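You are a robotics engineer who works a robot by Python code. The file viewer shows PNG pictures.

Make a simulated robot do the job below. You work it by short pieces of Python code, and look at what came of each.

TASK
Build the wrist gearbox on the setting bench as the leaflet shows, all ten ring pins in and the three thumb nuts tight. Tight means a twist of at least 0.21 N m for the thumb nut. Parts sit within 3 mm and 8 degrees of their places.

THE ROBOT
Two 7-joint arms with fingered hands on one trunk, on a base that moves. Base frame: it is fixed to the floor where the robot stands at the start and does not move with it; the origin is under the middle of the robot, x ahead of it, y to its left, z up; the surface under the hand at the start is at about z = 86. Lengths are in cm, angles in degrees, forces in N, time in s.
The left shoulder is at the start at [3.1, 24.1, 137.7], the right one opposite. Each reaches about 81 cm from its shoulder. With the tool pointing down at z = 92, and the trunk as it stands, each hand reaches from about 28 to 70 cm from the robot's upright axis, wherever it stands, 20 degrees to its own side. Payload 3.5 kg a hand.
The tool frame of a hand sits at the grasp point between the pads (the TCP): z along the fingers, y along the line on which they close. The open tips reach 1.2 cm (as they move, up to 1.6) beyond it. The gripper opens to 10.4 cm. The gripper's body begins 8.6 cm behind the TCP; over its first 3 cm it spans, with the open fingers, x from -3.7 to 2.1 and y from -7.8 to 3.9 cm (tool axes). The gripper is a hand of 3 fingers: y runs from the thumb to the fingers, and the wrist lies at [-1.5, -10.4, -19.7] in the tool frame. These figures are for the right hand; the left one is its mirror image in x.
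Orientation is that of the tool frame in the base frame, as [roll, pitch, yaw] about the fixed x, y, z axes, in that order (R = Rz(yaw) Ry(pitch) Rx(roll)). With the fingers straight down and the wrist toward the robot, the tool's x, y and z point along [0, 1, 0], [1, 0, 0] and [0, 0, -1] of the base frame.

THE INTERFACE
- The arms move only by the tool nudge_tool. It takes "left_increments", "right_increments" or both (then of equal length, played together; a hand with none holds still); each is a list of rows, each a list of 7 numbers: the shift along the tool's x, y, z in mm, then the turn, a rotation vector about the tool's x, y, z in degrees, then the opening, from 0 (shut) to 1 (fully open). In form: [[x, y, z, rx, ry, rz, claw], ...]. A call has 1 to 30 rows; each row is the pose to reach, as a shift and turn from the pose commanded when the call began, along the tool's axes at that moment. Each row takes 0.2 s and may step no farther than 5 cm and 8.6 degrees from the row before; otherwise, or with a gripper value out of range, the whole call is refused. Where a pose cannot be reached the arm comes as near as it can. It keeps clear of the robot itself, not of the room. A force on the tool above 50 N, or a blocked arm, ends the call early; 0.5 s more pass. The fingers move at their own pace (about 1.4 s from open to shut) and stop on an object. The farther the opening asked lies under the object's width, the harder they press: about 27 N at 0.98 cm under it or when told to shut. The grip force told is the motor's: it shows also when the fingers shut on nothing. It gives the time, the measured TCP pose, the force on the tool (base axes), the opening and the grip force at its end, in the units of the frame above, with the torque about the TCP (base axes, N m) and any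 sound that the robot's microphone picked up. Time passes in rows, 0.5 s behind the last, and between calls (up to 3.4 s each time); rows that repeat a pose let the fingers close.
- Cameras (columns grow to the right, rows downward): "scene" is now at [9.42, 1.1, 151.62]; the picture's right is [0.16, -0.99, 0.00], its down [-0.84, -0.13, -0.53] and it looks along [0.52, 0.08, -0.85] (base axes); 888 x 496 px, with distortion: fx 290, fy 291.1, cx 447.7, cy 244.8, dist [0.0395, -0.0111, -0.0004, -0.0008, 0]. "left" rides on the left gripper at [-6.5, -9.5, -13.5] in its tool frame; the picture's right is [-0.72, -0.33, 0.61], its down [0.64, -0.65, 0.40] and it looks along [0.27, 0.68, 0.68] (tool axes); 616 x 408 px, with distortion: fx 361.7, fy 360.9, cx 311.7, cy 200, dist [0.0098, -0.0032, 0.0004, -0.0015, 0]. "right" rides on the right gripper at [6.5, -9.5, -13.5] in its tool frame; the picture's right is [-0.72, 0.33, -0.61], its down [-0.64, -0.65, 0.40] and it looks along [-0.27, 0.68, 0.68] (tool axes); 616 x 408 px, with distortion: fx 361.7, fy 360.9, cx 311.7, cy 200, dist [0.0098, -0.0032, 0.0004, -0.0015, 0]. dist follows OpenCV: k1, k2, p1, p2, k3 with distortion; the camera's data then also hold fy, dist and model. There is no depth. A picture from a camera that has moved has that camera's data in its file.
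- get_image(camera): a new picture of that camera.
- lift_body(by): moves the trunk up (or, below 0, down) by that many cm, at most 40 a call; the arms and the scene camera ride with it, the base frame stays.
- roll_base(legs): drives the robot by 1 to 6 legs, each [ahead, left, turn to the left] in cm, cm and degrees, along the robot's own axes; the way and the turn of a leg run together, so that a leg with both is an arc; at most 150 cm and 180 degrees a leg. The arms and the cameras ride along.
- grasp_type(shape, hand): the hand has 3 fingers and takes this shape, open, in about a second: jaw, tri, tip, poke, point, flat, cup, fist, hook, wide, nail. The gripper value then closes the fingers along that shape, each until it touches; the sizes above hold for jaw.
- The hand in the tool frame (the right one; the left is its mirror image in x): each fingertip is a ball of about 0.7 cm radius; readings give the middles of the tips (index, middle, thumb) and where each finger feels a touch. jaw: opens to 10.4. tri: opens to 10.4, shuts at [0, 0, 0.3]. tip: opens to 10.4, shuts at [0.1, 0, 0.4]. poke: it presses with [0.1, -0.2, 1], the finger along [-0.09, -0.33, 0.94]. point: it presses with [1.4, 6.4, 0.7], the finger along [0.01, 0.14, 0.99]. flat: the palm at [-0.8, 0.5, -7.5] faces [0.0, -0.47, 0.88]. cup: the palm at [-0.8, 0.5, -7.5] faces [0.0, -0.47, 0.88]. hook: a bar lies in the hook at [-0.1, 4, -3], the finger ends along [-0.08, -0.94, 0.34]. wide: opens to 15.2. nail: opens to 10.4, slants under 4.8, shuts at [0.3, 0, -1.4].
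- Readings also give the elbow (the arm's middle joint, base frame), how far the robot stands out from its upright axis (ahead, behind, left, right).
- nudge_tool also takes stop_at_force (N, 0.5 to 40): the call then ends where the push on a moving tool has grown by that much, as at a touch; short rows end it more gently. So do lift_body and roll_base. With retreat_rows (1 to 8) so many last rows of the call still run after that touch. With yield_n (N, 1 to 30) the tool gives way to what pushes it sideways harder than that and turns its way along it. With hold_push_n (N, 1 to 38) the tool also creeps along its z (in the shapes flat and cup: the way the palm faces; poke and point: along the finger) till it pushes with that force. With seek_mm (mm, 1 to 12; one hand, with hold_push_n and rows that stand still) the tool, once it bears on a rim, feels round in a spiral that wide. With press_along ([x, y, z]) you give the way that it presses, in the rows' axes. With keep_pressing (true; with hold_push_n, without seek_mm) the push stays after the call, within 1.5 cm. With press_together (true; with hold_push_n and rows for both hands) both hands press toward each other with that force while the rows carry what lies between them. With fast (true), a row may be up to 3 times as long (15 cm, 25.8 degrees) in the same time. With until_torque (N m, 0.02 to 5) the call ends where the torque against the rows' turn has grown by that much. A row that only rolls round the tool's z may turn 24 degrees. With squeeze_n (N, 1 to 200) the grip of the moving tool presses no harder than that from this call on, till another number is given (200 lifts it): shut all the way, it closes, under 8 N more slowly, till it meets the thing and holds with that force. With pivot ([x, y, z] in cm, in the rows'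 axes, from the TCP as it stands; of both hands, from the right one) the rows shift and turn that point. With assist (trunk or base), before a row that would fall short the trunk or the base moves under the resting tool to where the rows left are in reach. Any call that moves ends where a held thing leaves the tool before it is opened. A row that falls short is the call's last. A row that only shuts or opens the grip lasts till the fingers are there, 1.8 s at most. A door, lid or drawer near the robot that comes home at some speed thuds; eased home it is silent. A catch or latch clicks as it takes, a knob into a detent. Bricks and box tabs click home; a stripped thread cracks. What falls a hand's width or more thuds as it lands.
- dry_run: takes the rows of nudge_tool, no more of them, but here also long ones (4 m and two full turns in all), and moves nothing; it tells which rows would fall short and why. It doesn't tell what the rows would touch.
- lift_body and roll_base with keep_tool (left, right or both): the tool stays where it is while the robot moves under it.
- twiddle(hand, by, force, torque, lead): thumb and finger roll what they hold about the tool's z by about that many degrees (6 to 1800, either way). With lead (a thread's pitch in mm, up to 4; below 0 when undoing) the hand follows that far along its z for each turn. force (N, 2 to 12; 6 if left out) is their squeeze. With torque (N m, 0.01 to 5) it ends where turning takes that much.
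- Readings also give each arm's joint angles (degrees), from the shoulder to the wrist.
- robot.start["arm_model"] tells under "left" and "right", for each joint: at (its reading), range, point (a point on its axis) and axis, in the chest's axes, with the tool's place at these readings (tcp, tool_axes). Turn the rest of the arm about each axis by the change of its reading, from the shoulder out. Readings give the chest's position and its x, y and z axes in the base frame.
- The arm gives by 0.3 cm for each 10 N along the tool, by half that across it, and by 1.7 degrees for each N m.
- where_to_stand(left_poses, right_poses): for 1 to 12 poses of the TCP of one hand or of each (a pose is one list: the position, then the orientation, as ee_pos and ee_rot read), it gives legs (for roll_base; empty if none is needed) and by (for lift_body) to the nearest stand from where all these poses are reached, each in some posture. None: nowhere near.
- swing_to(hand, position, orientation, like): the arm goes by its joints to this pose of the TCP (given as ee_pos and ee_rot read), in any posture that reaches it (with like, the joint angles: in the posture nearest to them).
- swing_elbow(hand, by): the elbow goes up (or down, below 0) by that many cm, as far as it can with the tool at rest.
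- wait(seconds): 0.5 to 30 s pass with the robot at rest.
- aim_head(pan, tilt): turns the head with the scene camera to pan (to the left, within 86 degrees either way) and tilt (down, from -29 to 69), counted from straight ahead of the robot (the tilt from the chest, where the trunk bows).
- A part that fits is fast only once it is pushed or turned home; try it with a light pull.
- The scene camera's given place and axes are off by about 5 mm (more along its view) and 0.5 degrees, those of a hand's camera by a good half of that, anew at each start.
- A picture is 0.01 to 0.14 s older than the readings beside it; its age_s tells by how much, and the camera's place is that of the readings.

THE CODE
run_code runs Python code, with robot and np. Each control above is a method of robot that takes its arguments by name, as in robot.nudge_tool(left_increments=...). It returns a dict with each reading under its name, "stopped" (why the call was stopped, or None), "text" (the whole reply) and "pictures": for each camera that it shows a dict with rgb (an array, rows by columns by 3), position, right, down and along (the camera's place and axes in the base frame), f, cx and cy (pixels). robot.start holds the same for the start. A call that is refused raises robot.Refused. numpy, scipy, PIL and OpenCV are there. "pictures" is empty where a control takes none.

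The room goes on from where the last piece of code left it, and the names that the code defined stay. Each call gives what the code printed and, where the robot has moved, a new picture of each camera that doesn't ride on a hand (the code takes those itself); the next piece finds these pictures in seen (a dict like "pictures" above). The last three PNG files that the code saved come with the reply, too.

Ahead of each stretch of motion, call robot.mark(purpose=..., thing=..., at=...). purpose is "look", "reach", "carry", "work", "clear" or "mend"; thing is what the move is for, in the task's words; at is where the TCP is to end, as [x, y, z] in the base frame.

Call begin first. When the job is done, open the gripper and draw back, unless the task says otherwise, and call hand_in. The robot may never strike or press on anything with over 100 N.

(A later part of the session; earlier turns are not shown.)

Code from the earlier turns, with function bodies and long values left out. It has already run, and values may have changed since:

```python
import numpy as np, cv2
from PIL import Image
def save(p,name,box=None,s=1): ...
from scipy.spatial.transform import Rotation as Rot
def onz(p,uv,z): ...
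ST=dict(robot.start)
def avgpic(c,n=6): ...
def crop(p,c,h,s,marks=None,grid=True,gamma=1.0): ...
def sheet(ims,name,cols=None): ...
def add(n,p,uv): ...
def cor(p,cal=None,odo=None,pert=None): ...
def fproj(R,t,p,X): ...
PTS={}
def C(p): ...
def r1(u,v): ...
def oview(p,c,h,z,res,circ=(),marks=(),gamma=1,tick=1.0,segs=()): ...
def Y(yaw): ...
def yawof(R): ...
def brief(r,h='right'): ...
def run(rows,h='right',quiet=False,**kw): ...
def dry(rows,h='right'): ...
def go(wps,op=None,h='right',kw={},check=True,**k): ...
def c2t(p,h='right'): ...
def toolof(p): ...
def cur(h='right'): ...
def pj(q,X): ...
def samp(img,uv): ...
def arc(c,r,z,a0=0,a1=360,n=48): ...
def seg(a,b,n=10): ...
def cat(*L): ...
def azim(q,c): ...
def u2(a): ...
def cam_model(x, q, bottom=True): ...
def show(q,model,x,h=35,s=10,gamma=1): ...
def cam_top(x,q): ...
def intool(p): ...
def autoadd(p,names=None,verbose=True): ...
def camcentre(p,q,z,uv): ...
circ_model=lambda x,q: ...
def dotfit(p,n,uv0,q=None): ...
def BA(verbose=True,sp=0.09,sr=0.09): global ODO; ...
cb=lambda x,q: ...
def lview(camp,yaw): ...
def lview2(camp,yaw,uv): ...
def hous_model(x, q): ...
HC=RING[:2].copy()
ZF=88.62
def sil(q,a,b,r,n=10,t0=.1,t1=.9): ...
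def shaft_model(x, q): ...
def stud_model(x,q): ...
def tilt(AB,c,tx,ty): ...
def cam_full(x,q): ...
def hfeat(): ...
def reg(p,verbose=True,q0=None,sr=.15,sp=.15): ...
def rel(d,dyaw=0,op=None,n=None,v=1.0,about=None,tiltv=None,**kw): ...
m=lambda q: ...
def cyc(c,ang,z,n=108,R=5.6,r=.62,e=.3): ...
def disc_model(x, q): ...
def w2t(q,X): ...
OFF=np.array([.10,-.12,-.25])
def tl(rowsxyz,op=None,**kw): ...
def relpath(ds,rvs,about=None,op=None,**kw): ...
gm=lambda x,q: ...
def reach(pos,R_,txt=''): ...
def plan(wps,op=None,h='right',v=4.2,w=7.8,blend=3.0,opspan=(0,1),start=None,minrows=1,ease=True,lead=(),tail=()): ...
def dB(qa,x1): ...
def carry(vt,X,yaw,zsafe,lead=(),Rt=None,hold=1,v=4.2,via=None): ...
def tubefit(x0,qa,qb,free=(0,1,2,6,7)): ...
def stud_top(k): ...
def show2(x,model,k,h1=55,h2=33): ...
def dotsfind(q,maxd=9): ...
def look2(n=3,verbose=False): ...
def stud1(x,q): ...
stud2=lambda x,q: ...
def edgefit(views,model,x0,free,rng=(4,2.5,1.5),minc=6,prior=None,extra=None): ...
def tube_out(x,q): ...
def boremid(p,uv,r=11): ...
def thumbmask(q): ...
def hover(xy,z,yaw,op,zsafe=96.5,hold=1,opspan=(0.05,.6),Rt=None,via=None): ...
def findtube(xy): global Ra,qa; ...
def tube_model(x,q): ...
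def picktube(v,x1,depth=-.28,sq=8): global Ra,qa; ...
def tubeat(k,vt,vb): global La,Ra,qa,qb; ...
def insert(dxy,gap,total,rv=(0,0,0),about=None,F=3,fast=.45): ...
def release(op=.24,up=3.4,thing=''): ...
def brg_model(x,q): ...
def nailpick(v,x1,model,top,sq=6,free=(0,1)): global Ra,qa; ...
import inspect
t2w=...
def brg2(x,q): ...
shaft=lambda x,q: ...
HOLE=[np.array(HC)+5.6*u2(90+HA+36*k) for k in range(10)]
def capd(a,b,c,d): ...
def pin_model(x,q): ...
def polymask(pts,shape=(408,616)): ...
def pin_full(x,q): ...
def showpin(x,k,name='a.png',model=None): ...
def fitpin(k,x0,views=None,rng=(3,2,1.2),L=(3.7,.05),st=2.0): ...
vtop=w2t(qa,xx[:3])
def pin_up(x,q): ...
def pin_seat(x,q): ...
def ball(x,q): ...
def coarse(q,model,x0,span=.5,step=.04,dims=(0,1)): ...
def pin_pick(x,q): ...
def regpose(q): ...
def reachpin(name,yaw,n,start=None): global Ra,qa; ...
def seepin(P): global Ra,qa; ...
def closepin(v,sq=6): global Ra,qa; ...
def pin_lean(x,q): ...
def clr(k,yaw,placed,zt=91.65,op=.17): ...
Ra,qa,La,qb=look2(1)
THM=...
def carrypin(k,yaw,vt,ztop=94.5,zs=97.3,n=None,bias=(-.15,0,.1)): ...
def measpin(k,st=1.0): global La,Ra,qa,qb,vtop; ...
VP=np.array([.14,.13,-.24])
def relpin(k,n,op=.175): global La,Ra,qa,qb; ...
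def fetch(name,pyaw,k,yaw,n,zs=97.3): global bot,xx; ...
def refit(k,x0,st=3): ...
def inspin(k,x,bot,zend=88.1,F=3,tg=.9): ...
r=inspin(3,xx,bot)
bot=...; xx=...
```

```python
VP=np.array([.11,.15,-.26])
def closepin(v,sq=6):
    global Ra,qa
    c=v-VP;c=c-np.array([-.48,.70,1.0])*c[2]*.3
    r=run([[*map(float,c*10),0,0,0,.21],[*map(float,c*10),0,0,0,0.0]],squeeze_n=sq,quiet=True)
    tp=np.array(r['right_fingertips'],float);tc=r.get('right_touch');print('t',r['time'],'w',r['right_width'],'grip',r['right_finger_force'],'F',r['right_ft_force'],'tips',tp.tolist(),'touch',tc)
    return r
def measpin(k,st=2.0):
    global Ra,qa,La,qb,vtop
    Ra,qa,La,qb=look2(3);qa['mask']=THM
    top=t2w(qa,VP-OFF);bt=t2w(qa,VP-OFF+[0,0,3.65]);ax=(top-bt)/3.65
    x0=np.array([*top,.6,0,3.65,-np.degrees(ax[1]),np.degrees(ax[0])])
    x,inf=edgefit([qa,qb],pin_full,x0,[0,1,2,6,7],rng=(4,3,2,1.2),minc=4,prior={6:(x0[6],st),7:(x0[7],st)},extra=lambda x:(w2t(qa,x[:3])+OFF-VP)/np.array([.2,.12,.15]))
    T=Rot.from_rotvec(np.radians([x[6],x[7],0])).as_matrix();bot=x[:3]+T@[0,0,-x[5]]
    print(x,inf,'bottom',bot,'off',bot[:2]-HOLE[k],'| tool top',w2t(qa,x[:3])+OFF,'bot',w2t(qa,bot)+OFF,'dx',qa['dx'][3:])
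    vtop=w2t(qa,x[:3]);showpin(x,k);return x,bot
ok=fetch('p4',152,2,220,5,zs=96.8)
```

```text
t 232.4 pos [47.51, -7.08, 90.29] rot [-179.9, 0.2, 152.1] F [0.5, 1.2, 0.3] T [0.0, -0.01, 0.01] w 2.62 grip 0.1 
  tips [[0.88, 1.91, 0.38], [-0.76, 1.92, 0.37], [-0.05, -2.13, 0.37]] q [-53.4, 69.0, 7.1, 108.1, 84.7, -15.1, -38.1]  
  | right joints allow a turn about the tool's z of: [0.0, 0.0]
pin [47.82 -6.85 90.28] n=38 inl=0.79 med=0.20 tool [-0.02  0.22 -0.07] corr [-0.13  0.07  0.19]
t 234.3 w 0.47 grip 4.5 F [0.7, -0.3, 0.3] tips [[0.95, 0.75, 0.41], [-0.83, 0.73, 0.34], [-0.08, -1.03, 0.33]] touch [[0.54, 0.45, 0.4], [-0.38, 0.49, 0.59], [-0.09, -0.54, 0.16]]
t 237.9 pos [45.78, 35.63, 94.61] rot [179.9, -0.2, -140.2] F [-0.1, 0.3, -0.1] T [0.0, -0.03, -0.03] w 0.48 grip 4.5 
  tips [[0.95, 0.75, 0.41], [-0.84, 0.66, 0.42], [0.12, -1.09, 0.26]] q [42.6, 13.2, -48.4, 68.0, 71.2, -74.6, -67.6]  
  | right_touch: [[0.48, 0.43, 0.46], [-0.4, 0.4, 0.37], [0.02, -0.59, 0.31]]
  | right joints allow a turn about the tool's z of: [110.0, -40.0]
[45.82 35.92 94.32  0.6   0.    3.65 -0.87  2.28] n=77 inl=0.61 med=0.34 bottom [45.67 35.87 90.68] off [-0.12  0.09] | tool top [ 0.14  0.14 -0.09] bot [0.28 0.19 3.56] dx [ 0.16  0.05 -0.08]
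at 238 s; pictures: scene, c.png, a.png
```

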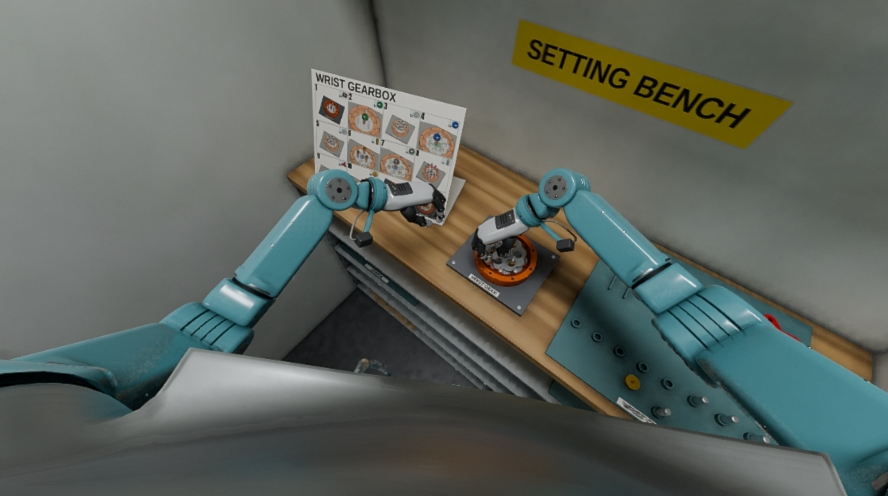

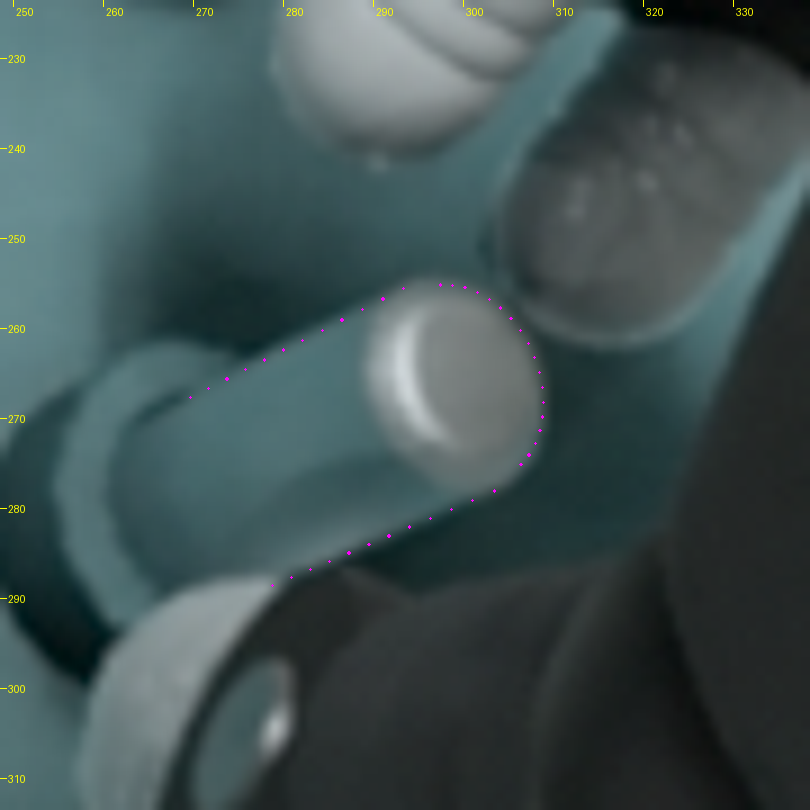

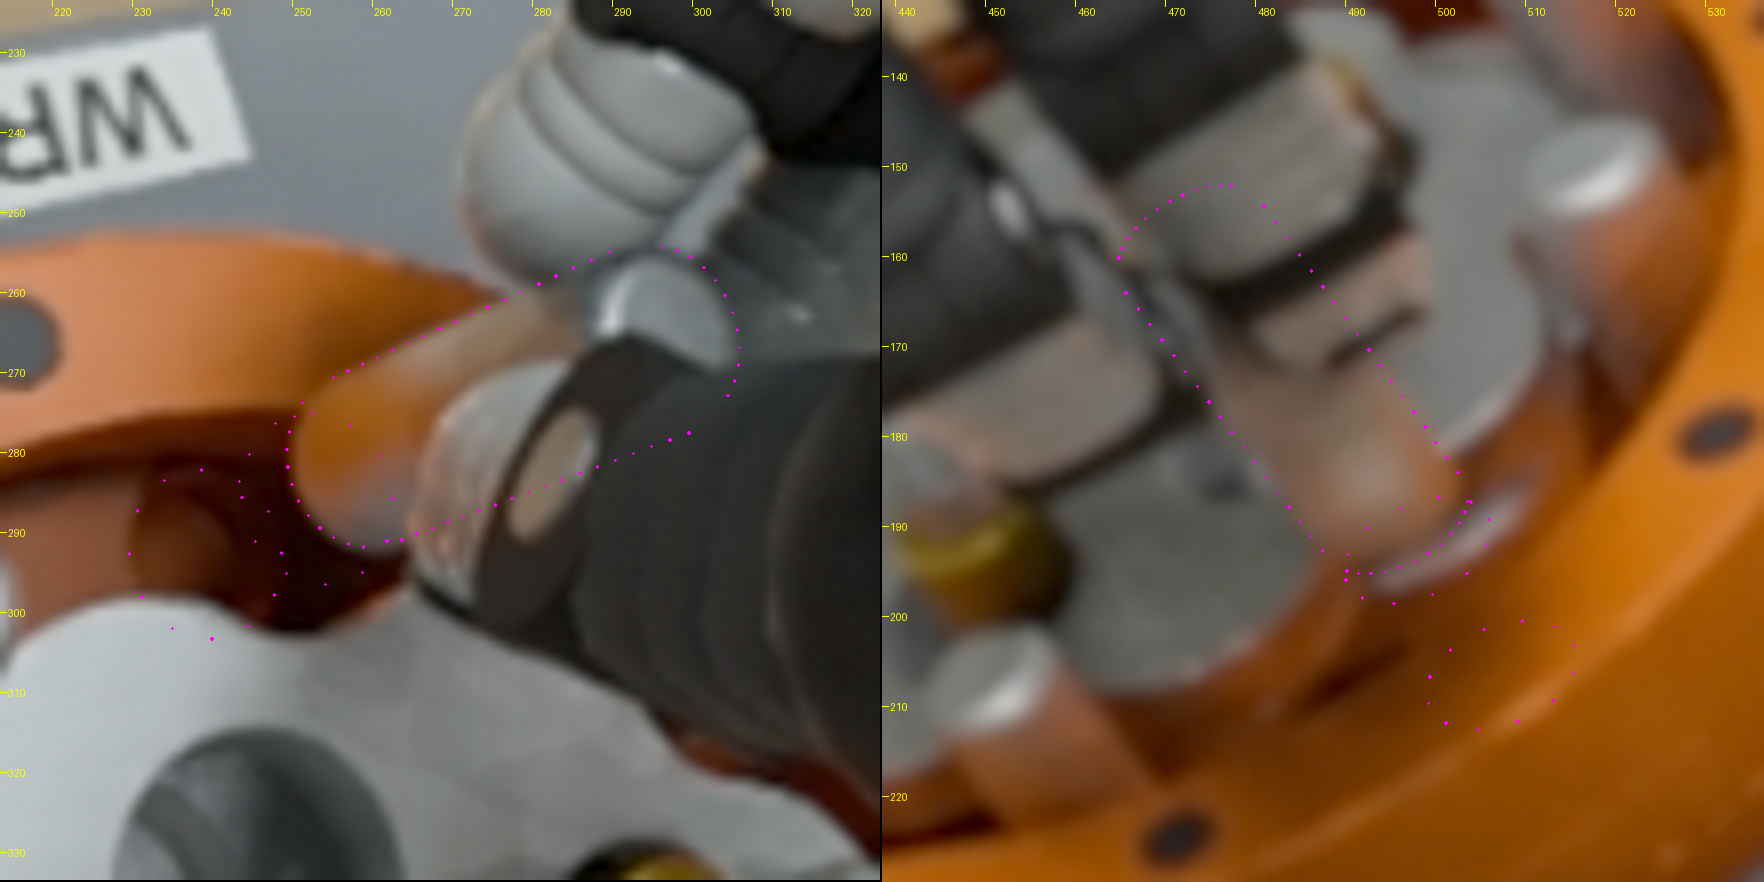

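```python
bot=bot+np.array([0,-.04,.04])
r=inspin(2,xx,bot,tg=.7)
if not r['stopped']: relpin(2,5)
else: xx,bot=measpin(2)
```

```text
t 240.2 pos [45.92, 35.53, 92.23] rot [-179.8, 1.6, -140.3] F [-0.4, 0.4, -0.3] T [0.01, -0.01, 0.01] w 0.59 grip 5.2 
  tips [[0.95, 0.75, 0.41], [-0.92, 0.73, 0.42], [0.06, -1.09, 0.23]] q [41.0, 12.8, -48.8, 65.9, 69.9, -71.3, -70.7] STOP stopped in row 8 (right hand): the force on the tool changed by as much as was asked; the commanded pose now lies on the row's line, as far along as the tool got
  | right_touch: [[0.39, 0.55, 0.33], [-0.48, 0.41, 0.41], [-0.02, -0.49, 0.2]]
  | right joints allow a turn about the tool's z of: [100.0, -40.0]
  | stopped in row 8 (right hand): the force on the tool changed by as much as was asked; the commanded pose now lies on the row's line, as far along as the tool got
[45.97 35.87 92.22  0.6   0.    3.65  1.2  -0.57] n=81 inl=0.56 med=0.47 bottom [46.01 35.94 88.57] off [0.22 0.16] | tool top [ 0.12  0.17 -0.22] bot [0.14 0.23 3.43] dx [ 0.15 -0.03 -0.09]
at 240 s; pictures: scene, a.png
```

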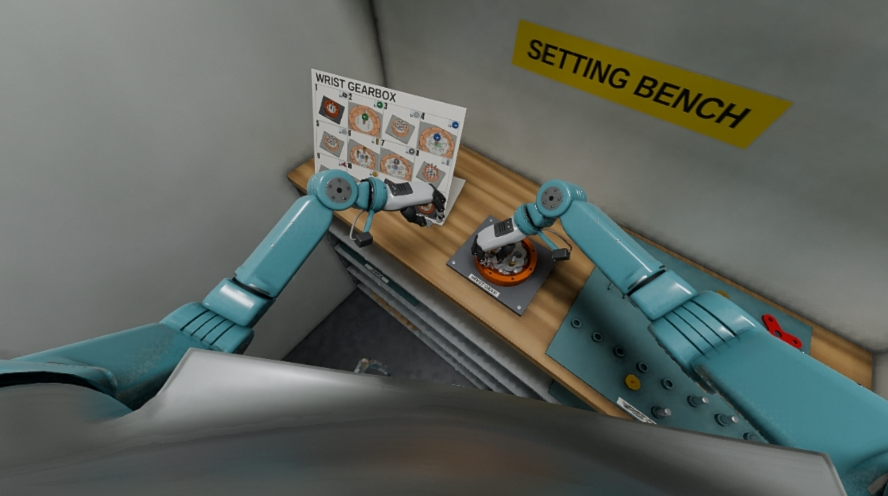

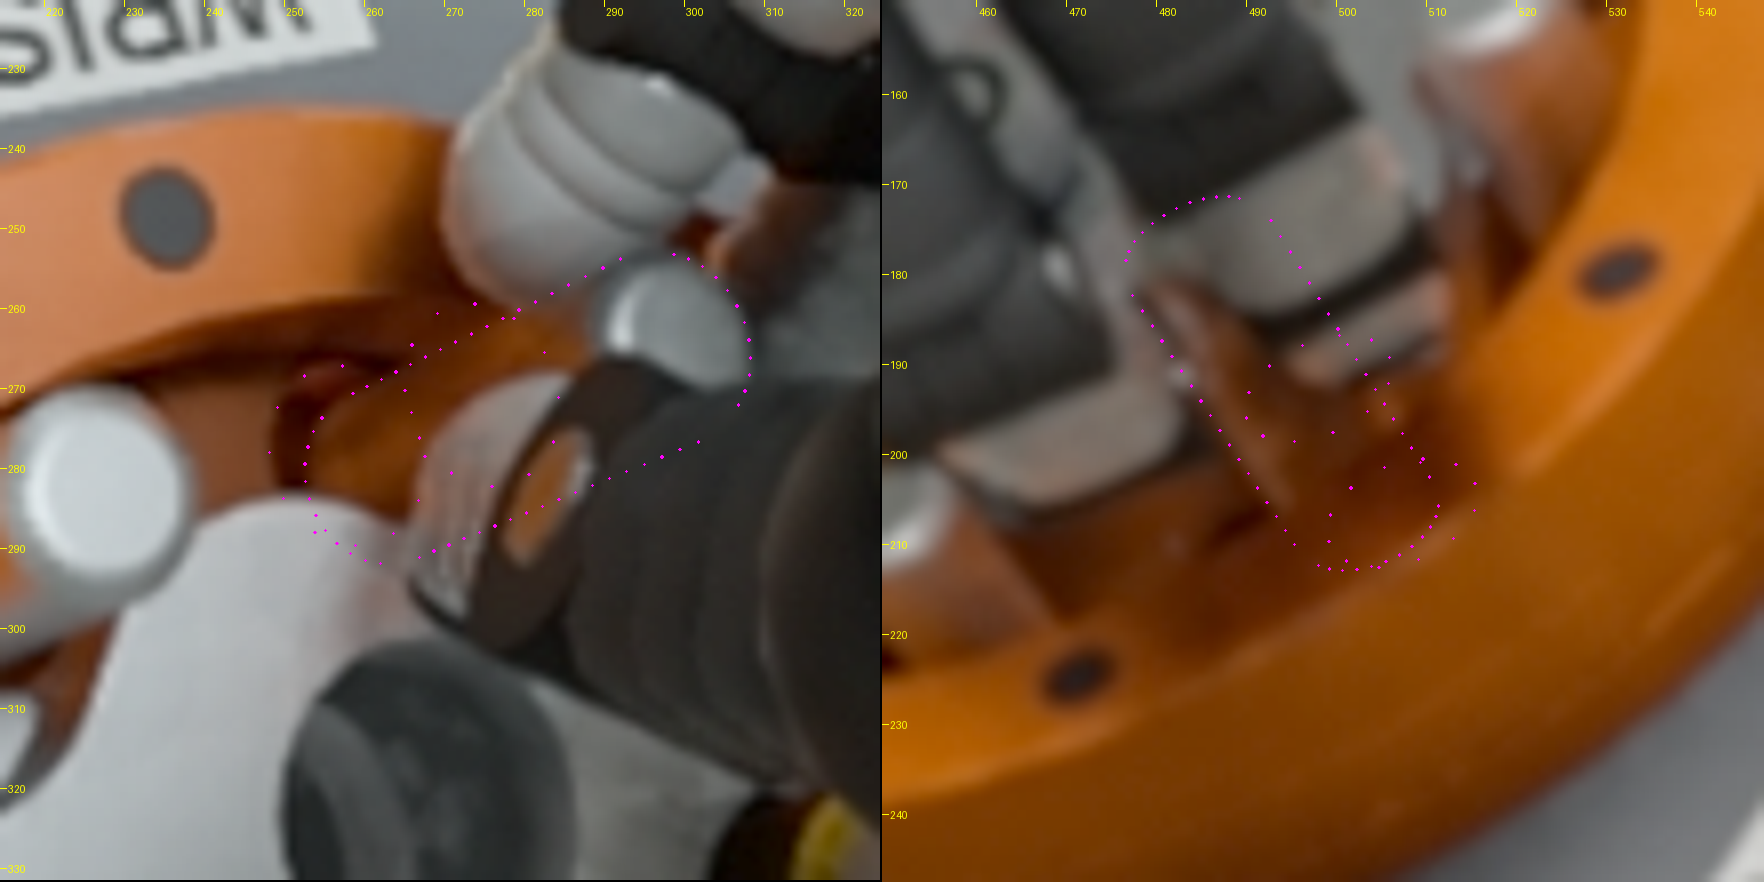

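```python
d=np.array([-.2,-.15])
r=relpath([[*(d*.6),.1],[*d,.1],[*d,-.1],[*d,-.3],[*d,-.5]],[(0,0,0)]*5,stop_at_force=3)
if not r['stopped']: relpin(2,5)
else: xx,bot=measpin(2)
```

```text
t 241.7 pos [45.76, 35.48, 91.83] rot [-179.8, 1.6, -140.3] F [-0.8, 0.6, -0.4] T [0.01, 0.01, 0.03] w 0.51 grip 5.6 
  tips [[0.91, 0.71, 0.32], [-0.92, 0.73, 0.42], [-0.01, -1.06, 0.32]] q [40.5, 12.9, -48.9, 65.9, 69.7, -70.8, -71.0]  
  | right_touch: [[0.41, 0.54, 0.42], [-0.51, 0.36, 0.49], [-0.15, -0.51, 0.15]]
  | right joints allow a turn about the tool's z of: [100.0, -40.0]
t 244.0 seated? [45.8  35.82 91.46] n=56 inl=0.66 med=0.30 [0.01 0.04]
at 244 s; pictures: scene, b.png
```

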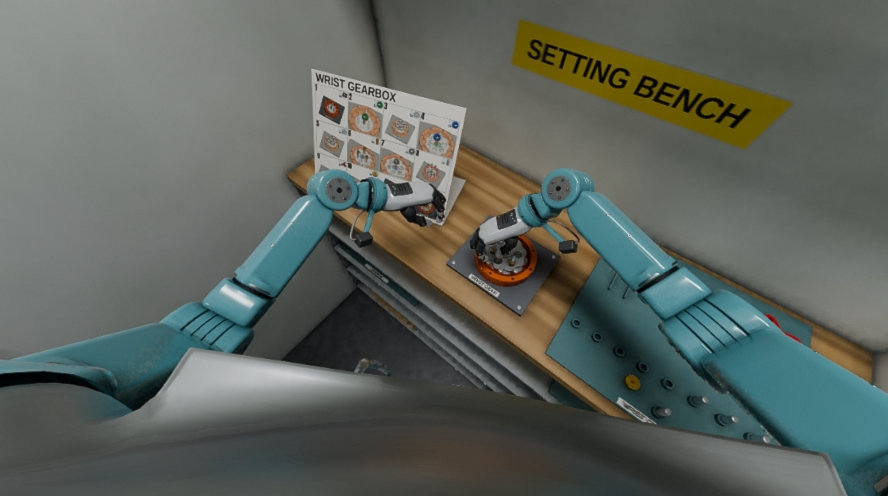

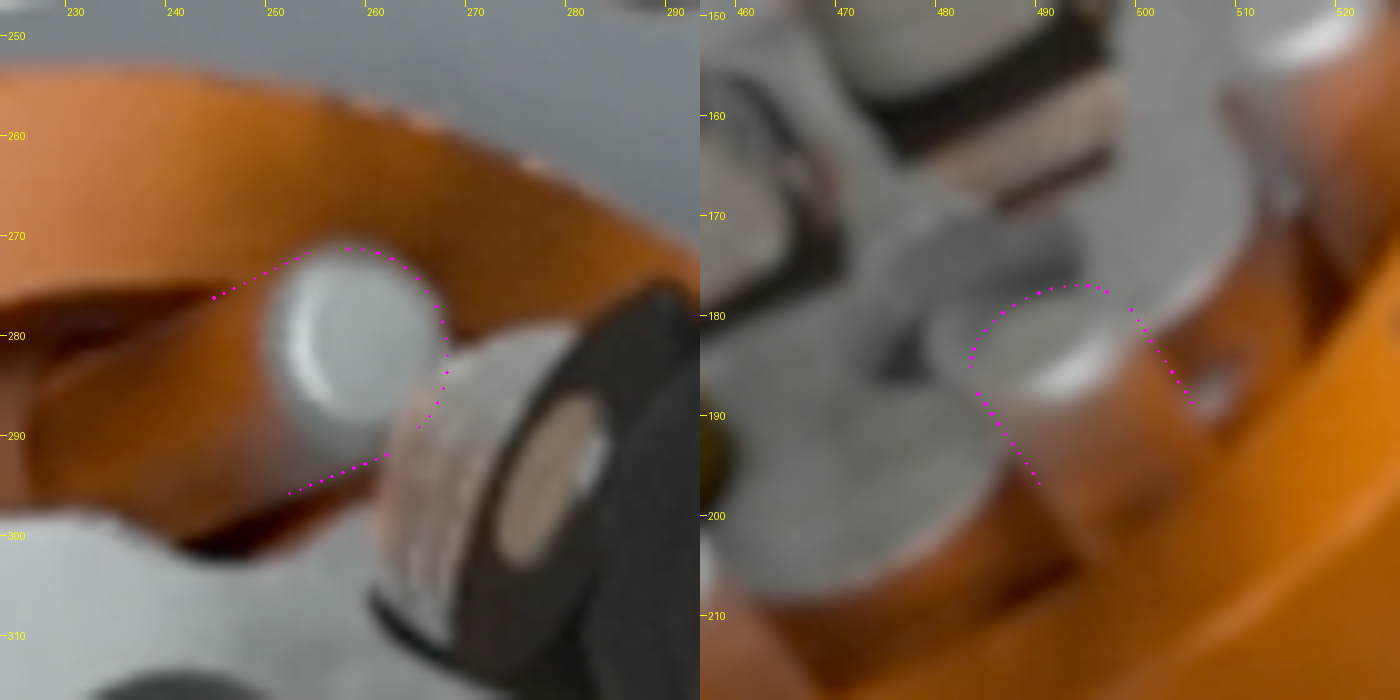

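```python
for nm,ysx in (('p5',(110,125,140)),('p9',(100,120,140)),('p6',(95,110,125)),('p7',(90,105,120)),('p8',(80,95,110))):
    for y in ysx: reach([*np.round(PTS[nm][:2],1),90.3],y,nm+' %d'%y)
VP=np.array([.12,.14,-.28])
ok=fetch('p5',128,8,192,6,zs=97.0)
```

```text
p5 110 [np.float64(47.8), np.float64(-11.4), 90.3] every row is in reach
p5 125 [np.float64(47.8), np.float64(-11.4), 90.3] every row is in reach
p5 140 [np.float64(47.8), np.float64(-11.4), 90.3] every row is in reach
p9 100 [np.float64(41.5), np.float64(-6.7), 90.3] every row is in reach
p9 120 [np.float64(41.5), np.float64(-6.7), 90.3] every row is in reach
p9 140 [np.float64(41.5), np.float64(-6.7), 90.3] every row is in reach
p6 95 [np.float64(47.9), np.float64(-16.2), 90.3] every row is in reach
p6 110 [np.float64(47.9), np.float64(-16.2), 90.3] every row is in reach
p6 125 [np.float64(47.9), np.float64(-16.2), 90.3] every row is in reach
p7 90 [np.float64(48.0), np.float64(-20.9), 90.3] every row is in reach
p7 105 [np.float64(48.0), np.float64(-20.9), 90.3] every row is in reach
p7 120 [np.float64(48.0), np.float64(-20.9), 90.3] every row is in reach
p8 80 [np.float64(48.1), np.float64(-25.8), 90.3] every row is in reach
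p8 95 [np.float64(48.1), np.float64(-25.8), 90.3] every row is in reach
p8 110 [np.float64(48.1), np.float64(-25.8), 90.3] every row is in reach
t 247.6 pos [47.68, -11.68, 90.43] rot [-179.8, 0.3, 128.0] F [0.7, -0.1, -0.5] T [0.0, -0.01, 0.0] w 2.56 grip 0.0 
  tips [[0.93, 1.99, 0.42], [-0.92, 2.03, 0.43], [-0.02, -2.08, 0.28]] q [-52.8, 42.8, 22.7, 110.8, 58.4, -29.6, -16.5]  
  | right joints allow a turn about the tool's z of: [60.0, -10.0]
pin [ 47.74 -11.75  90.28] n=34 inl=0.85 med=0.25 tool [ 0.   -0.   -0.29] corr [-0.12 -0.14 -0.01]
t 249.5 w 0.49 grip 6.6 F [1.6, -0.1, -0.1] tips [[1.0, 0.68, 0.41], [-0.93, 0.94, 0.5], [0.1, -1.15, 0.24]] touch [[0.46, 0.39, 0.41], [-0.46, 0.67, 0.61], [-0.02, -0.57, 0.17]]
t 253.8 pos [56.35, 35.89, 94.77] rot [179.9, 0.0, -168.1] F [0.7, 0.2, -0.1] T [0.03, -0.03, 0.0] w 0.49 grip 6.2 
  tips [[1.0, 0.68, 0.41], [-0.86, 0.9, 0.37], [0.1, -1.15, 0.24]] q [45.4, 11.9, -38.0, 55.6, 63.0, -65.3, -56.0]  
  | right_touch: [[0.45, 0.4, 0.46], [-0.43, 0.51, 0.3], [-0.05, -0.5, 0.13]]
  | right joints allow a turn about the tool's z of: [150.0, -20.0]
[56.43 35.9  94.53  0.6   0.    3.65  2.47 -0.13] n=91 inl=0.68 med=0.29 bottom [56.44 36.06 90.89] off [0.   0.08] | tool top [ 0.18 -0.03 -0.11] bot [0.14 0.11 3.54] dx [ 0.13  0.04 -0.09]
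at 254 s; pictures: scene, c.png, a.png
```

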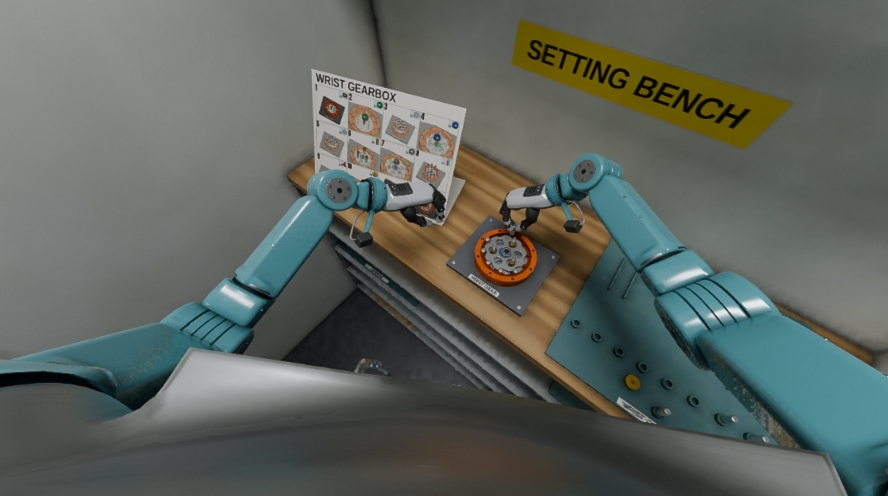

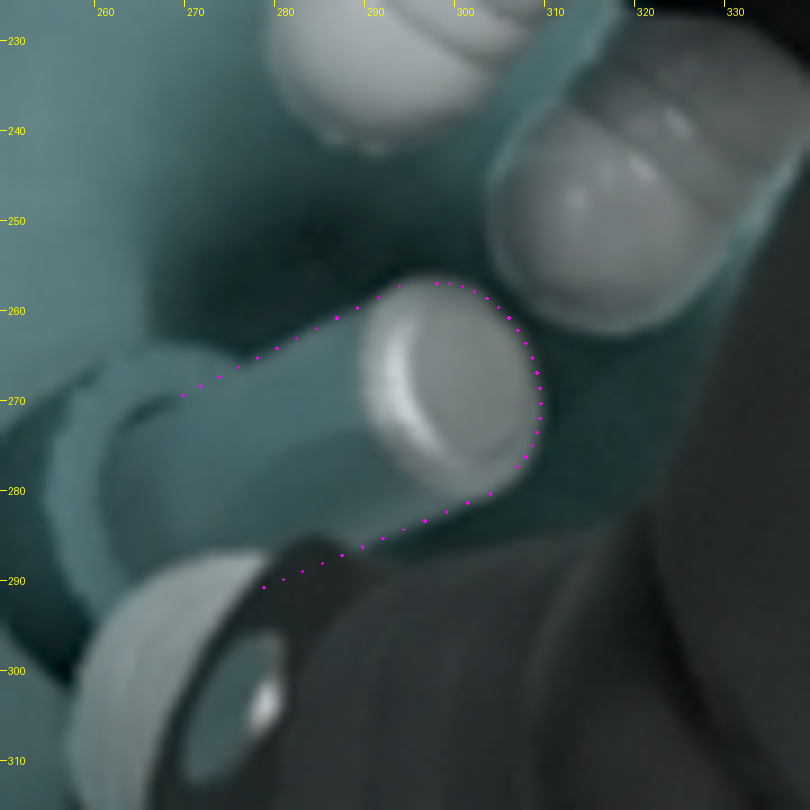

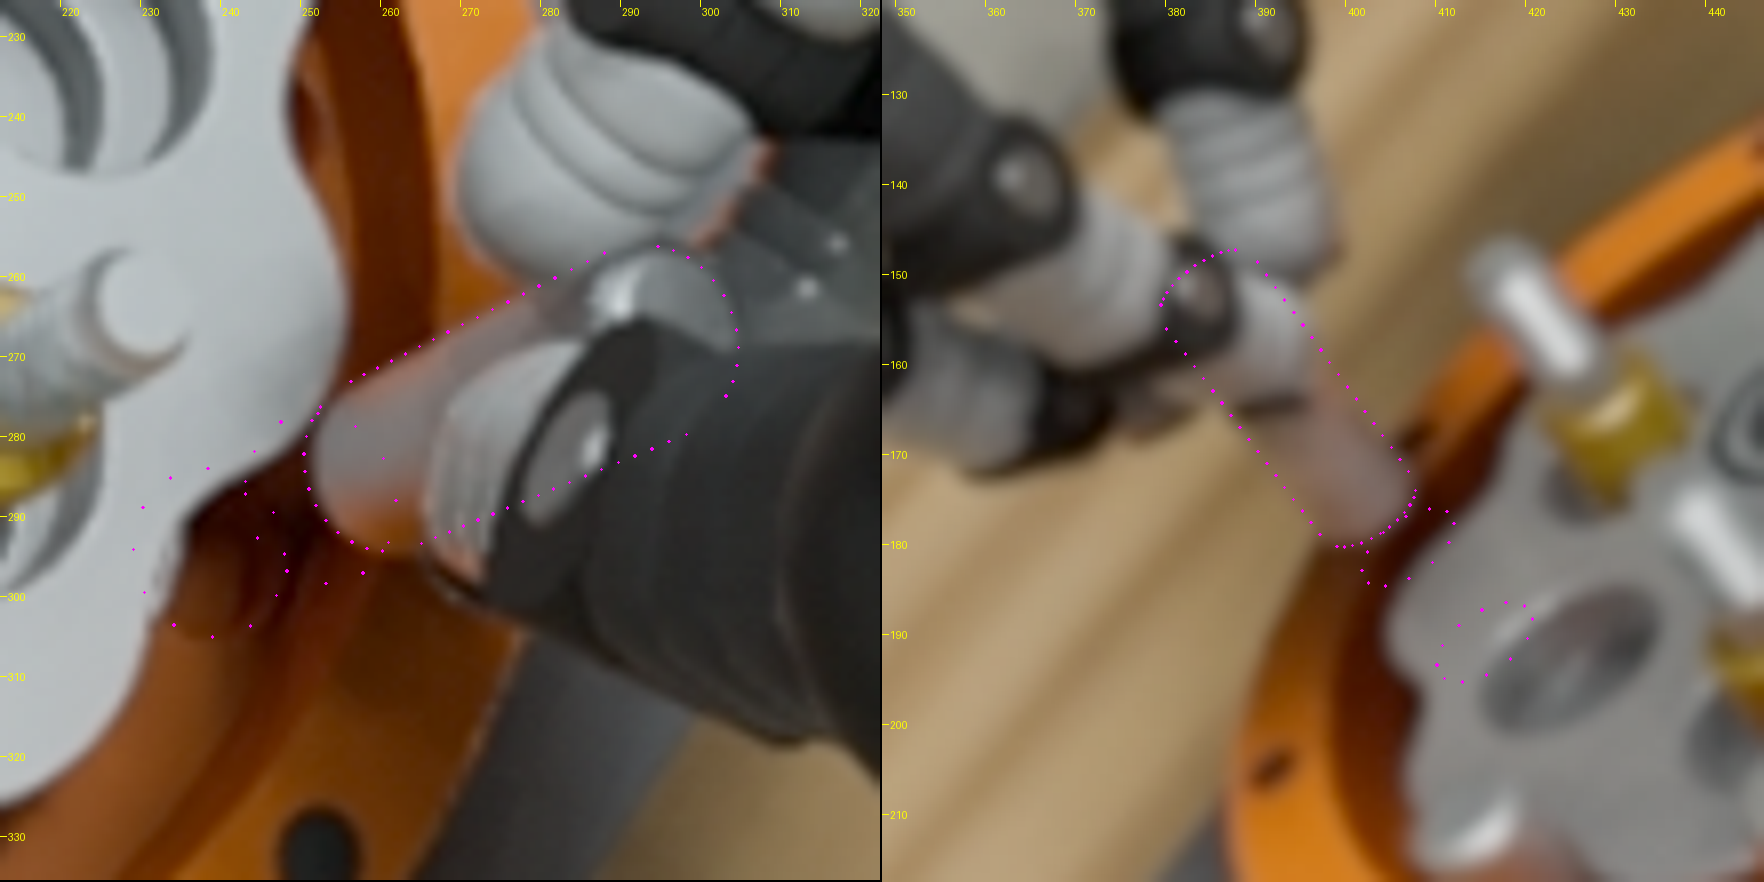

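```python
r=inspin(8,xx,bot+[0,-.02,0],tg=0)
if not r['stopped']: relpin(8,6)
else: xx,bot=measpin(8)
```

```text
t 256.0 pos [56.27, 35.77, 92.28] rot [179.9, -0.1, -168.3] F [1.4, 0.7, -0.9] T [0.02, -0.04, 0.02] w 0.47 grip 5.9 
  tips [[0.8, 0.58, 0.3], [-0.95, 0.57, 0.3], [0.09, -0.71, 0.11]] q [45.2, 10.0, -37.7, 49.5, 63.6, -62.2, -60.6] STOP stopped in row 8 (right hand): the force on the tool changed by as much as was asked; the commanded pose now lies on the row's line, as far along as the tool got
  | right_touch: [[0.64, 0.33, 0.28], [-0.5, 0.36, 0.99], [0.15, -0.43, 0.18]]
  | right joints allow a turn about the tool's z of: [120.0, -10.0]
  | stopped in row 8 (right hand): the force on the tool changed by as much as was asked; the commanded pose now lies on the row's line, as far along as the tool got
[56.59 36.16 92.05  0.6   0.    3.65  1.96 -1.51] n=73 inl=0.49 med=0.58 bottom [56.69 36.29 88.41] off [0.25 0.31] | tool top [-0.01  0.18 -0.07] bot [-0.14  0.27  3.58] dx [ 0.2   0.01 -0.14]
at 256 s; pictures: scene, a.png
```

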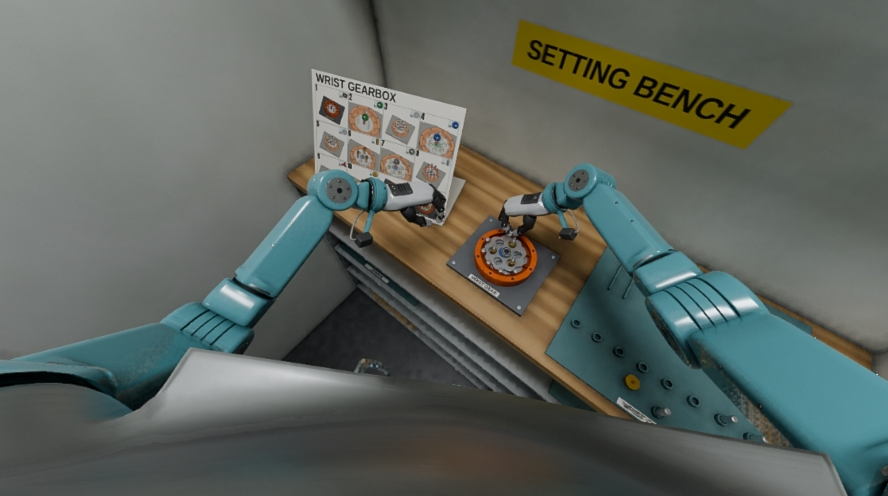

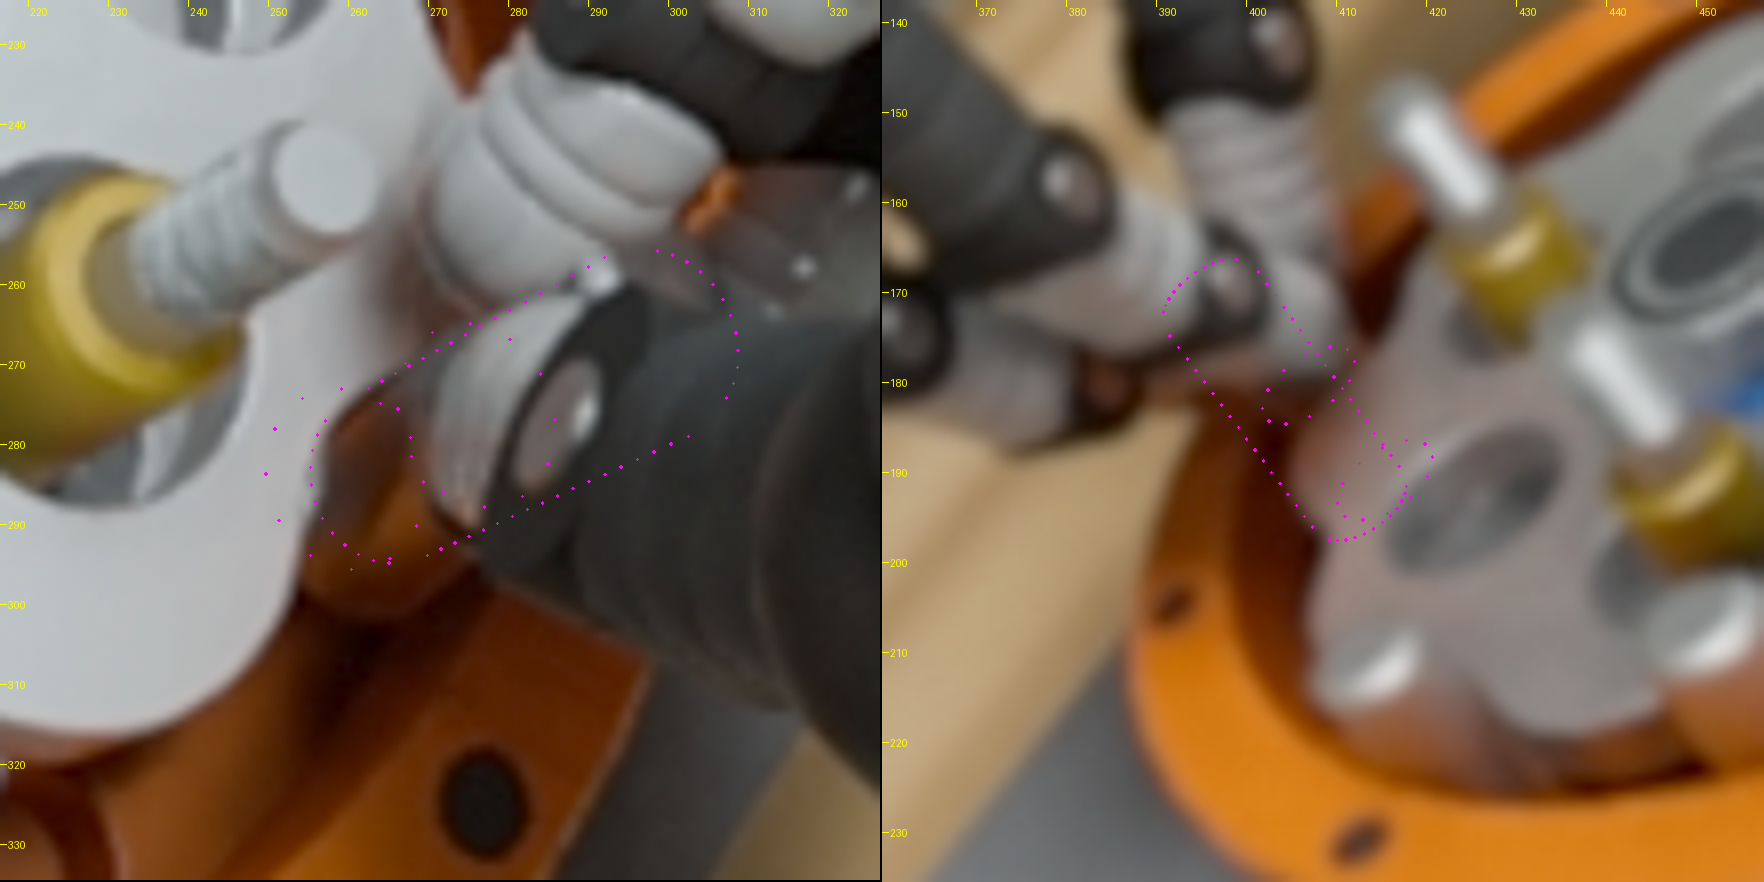

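```python
Ra,qa,La,qb=look2(6)
hk=arc(HOLE[8],.62,ZF,n=24)[0]
rim=np.vstack([arc(HC,6.27,z,-10,50,40)[0] for z in (ZF,90.06)])
sheet([crop(Ra,(278,278),40,11,None,gamma=.5),crop(Ra,(278,278),40,11,np.vstack([pj(qa,hk),pj(qa,rim)]),gamma=.5)],'a.png')
crop(La,(402,175),30,14,None,gamma=.6).save('b.png')
sc=robot.get_image(camera='scene')['pictures']['scene'];crop(sc,(512,235),25,16,None).save('c.png')
print(ST['right_fingertips'],ST['right_touch'],t2w(qa,VP-OFF)-[*HOLE[8],0])
```

```text
[[0.8, 0.58, 0.3], [-0.95, 0.57, 0.3], [0.09, -0.71, 0.11]] [[0.64, 0.33, 0.28], [-0.5, 0.36, 0.99], [0.15, -0.43, 0.18]] [ 0.03  0.13 92.26]
at 256 s; pictures: a.png, b.png, c.png
```

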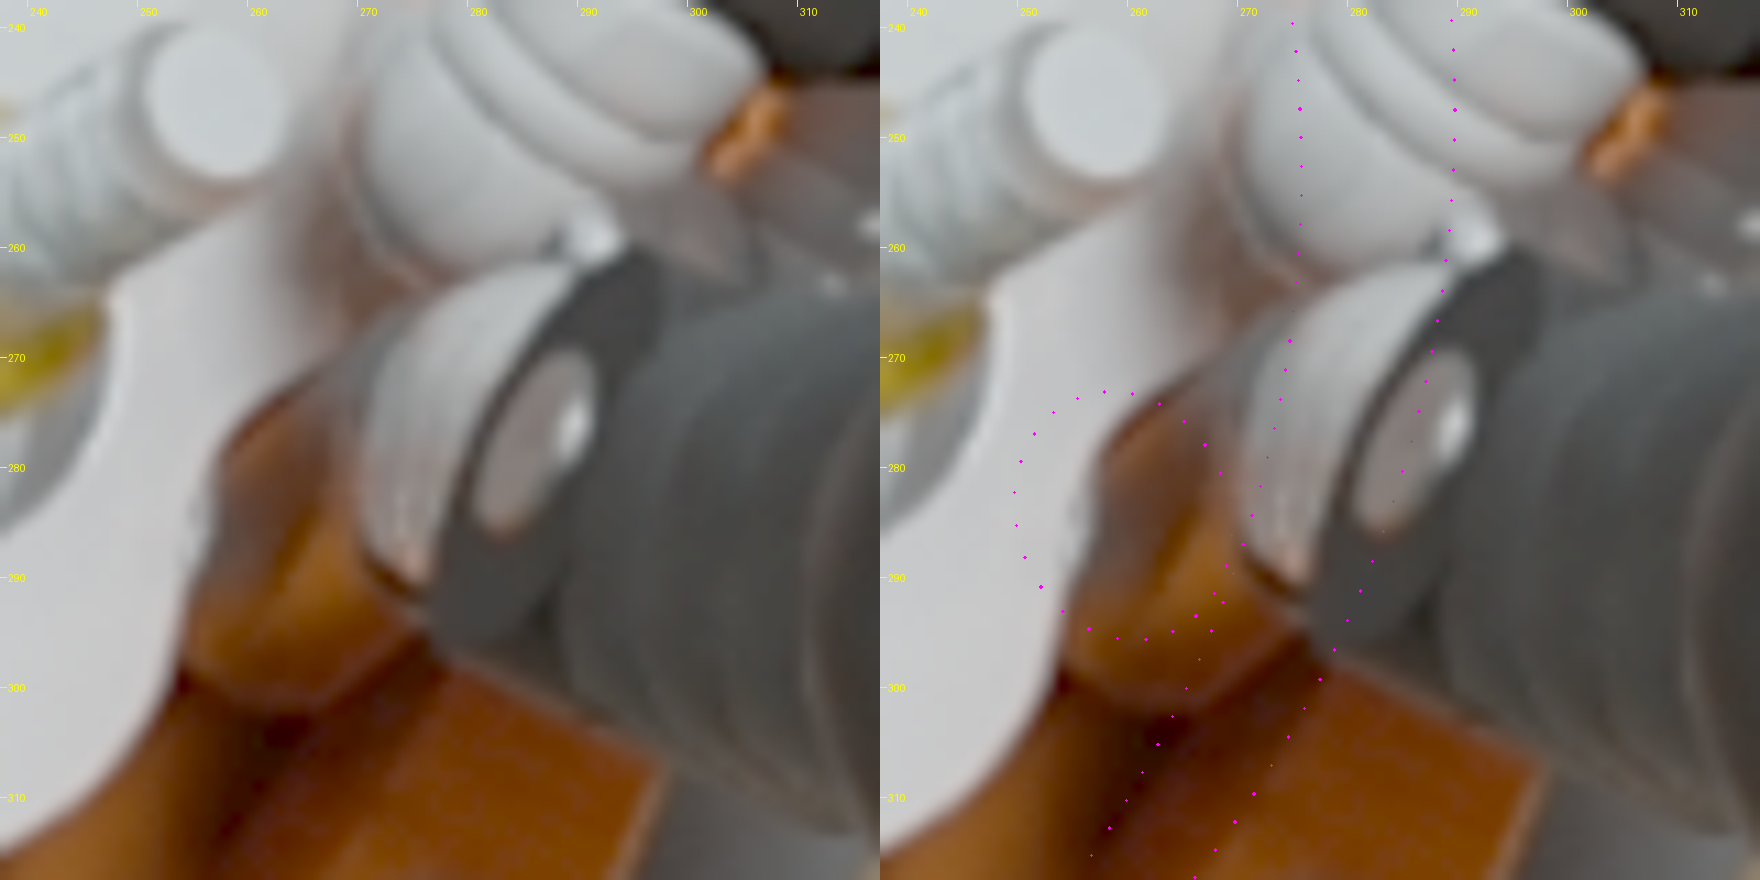

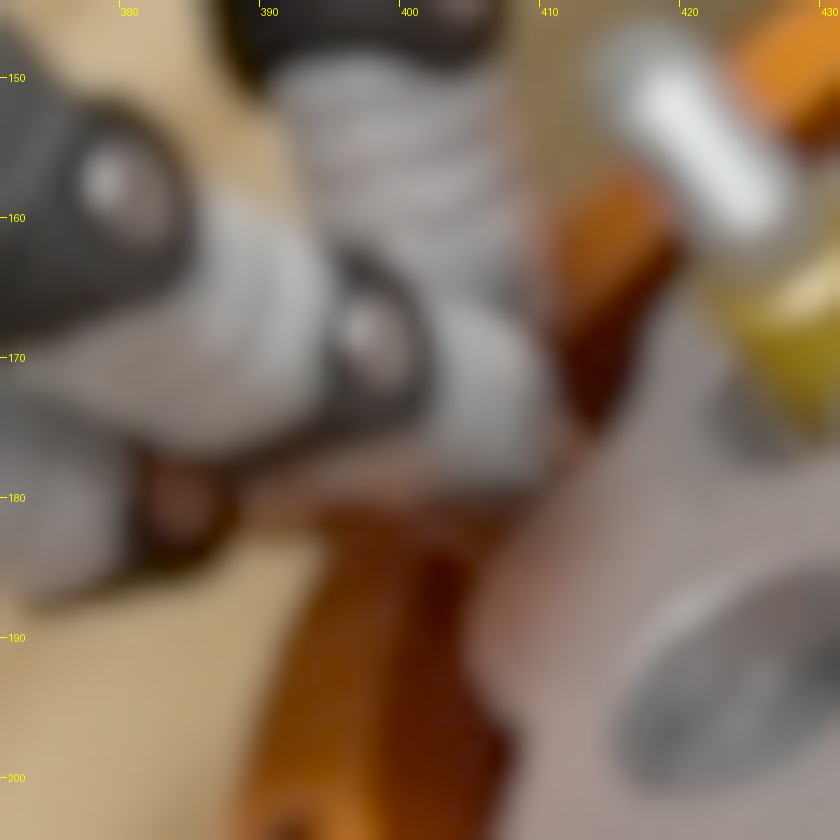

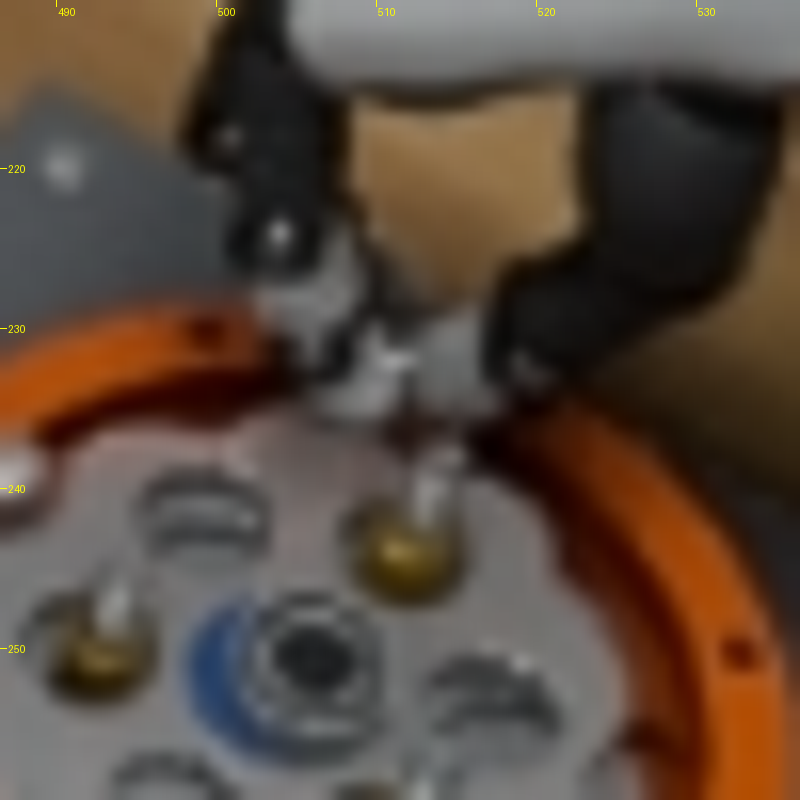

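```python
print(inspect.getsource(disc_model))
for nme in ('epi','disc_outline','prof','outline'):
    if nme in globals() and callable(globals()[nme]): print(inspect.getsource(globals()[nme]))
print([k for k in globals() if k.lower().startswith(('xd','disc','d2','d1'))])
foot=onz(qa,(263.8,290.7),ZF+.1);print(foot,foot[:2]-HOLE[8])
for z in (92.1,92.25): print(onz(qa,(297.5,264.5),z)[:2]-HOLE[8])
save(Ra,'a.png',s=2)
```

```text
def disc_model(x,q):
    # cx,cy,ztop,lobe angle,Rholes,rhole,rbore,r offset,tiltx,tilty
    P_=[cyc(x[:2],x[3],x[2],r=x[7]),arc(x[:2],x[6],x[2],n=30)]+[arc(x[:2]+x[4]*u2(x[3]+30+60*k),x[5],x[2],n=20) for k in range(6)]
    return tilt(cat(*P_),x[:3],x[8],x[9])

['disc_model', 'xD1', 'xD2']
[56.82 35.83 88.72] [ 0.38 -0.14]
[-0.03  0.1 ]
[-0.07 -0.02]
at 256 s; pictures: a.png
```

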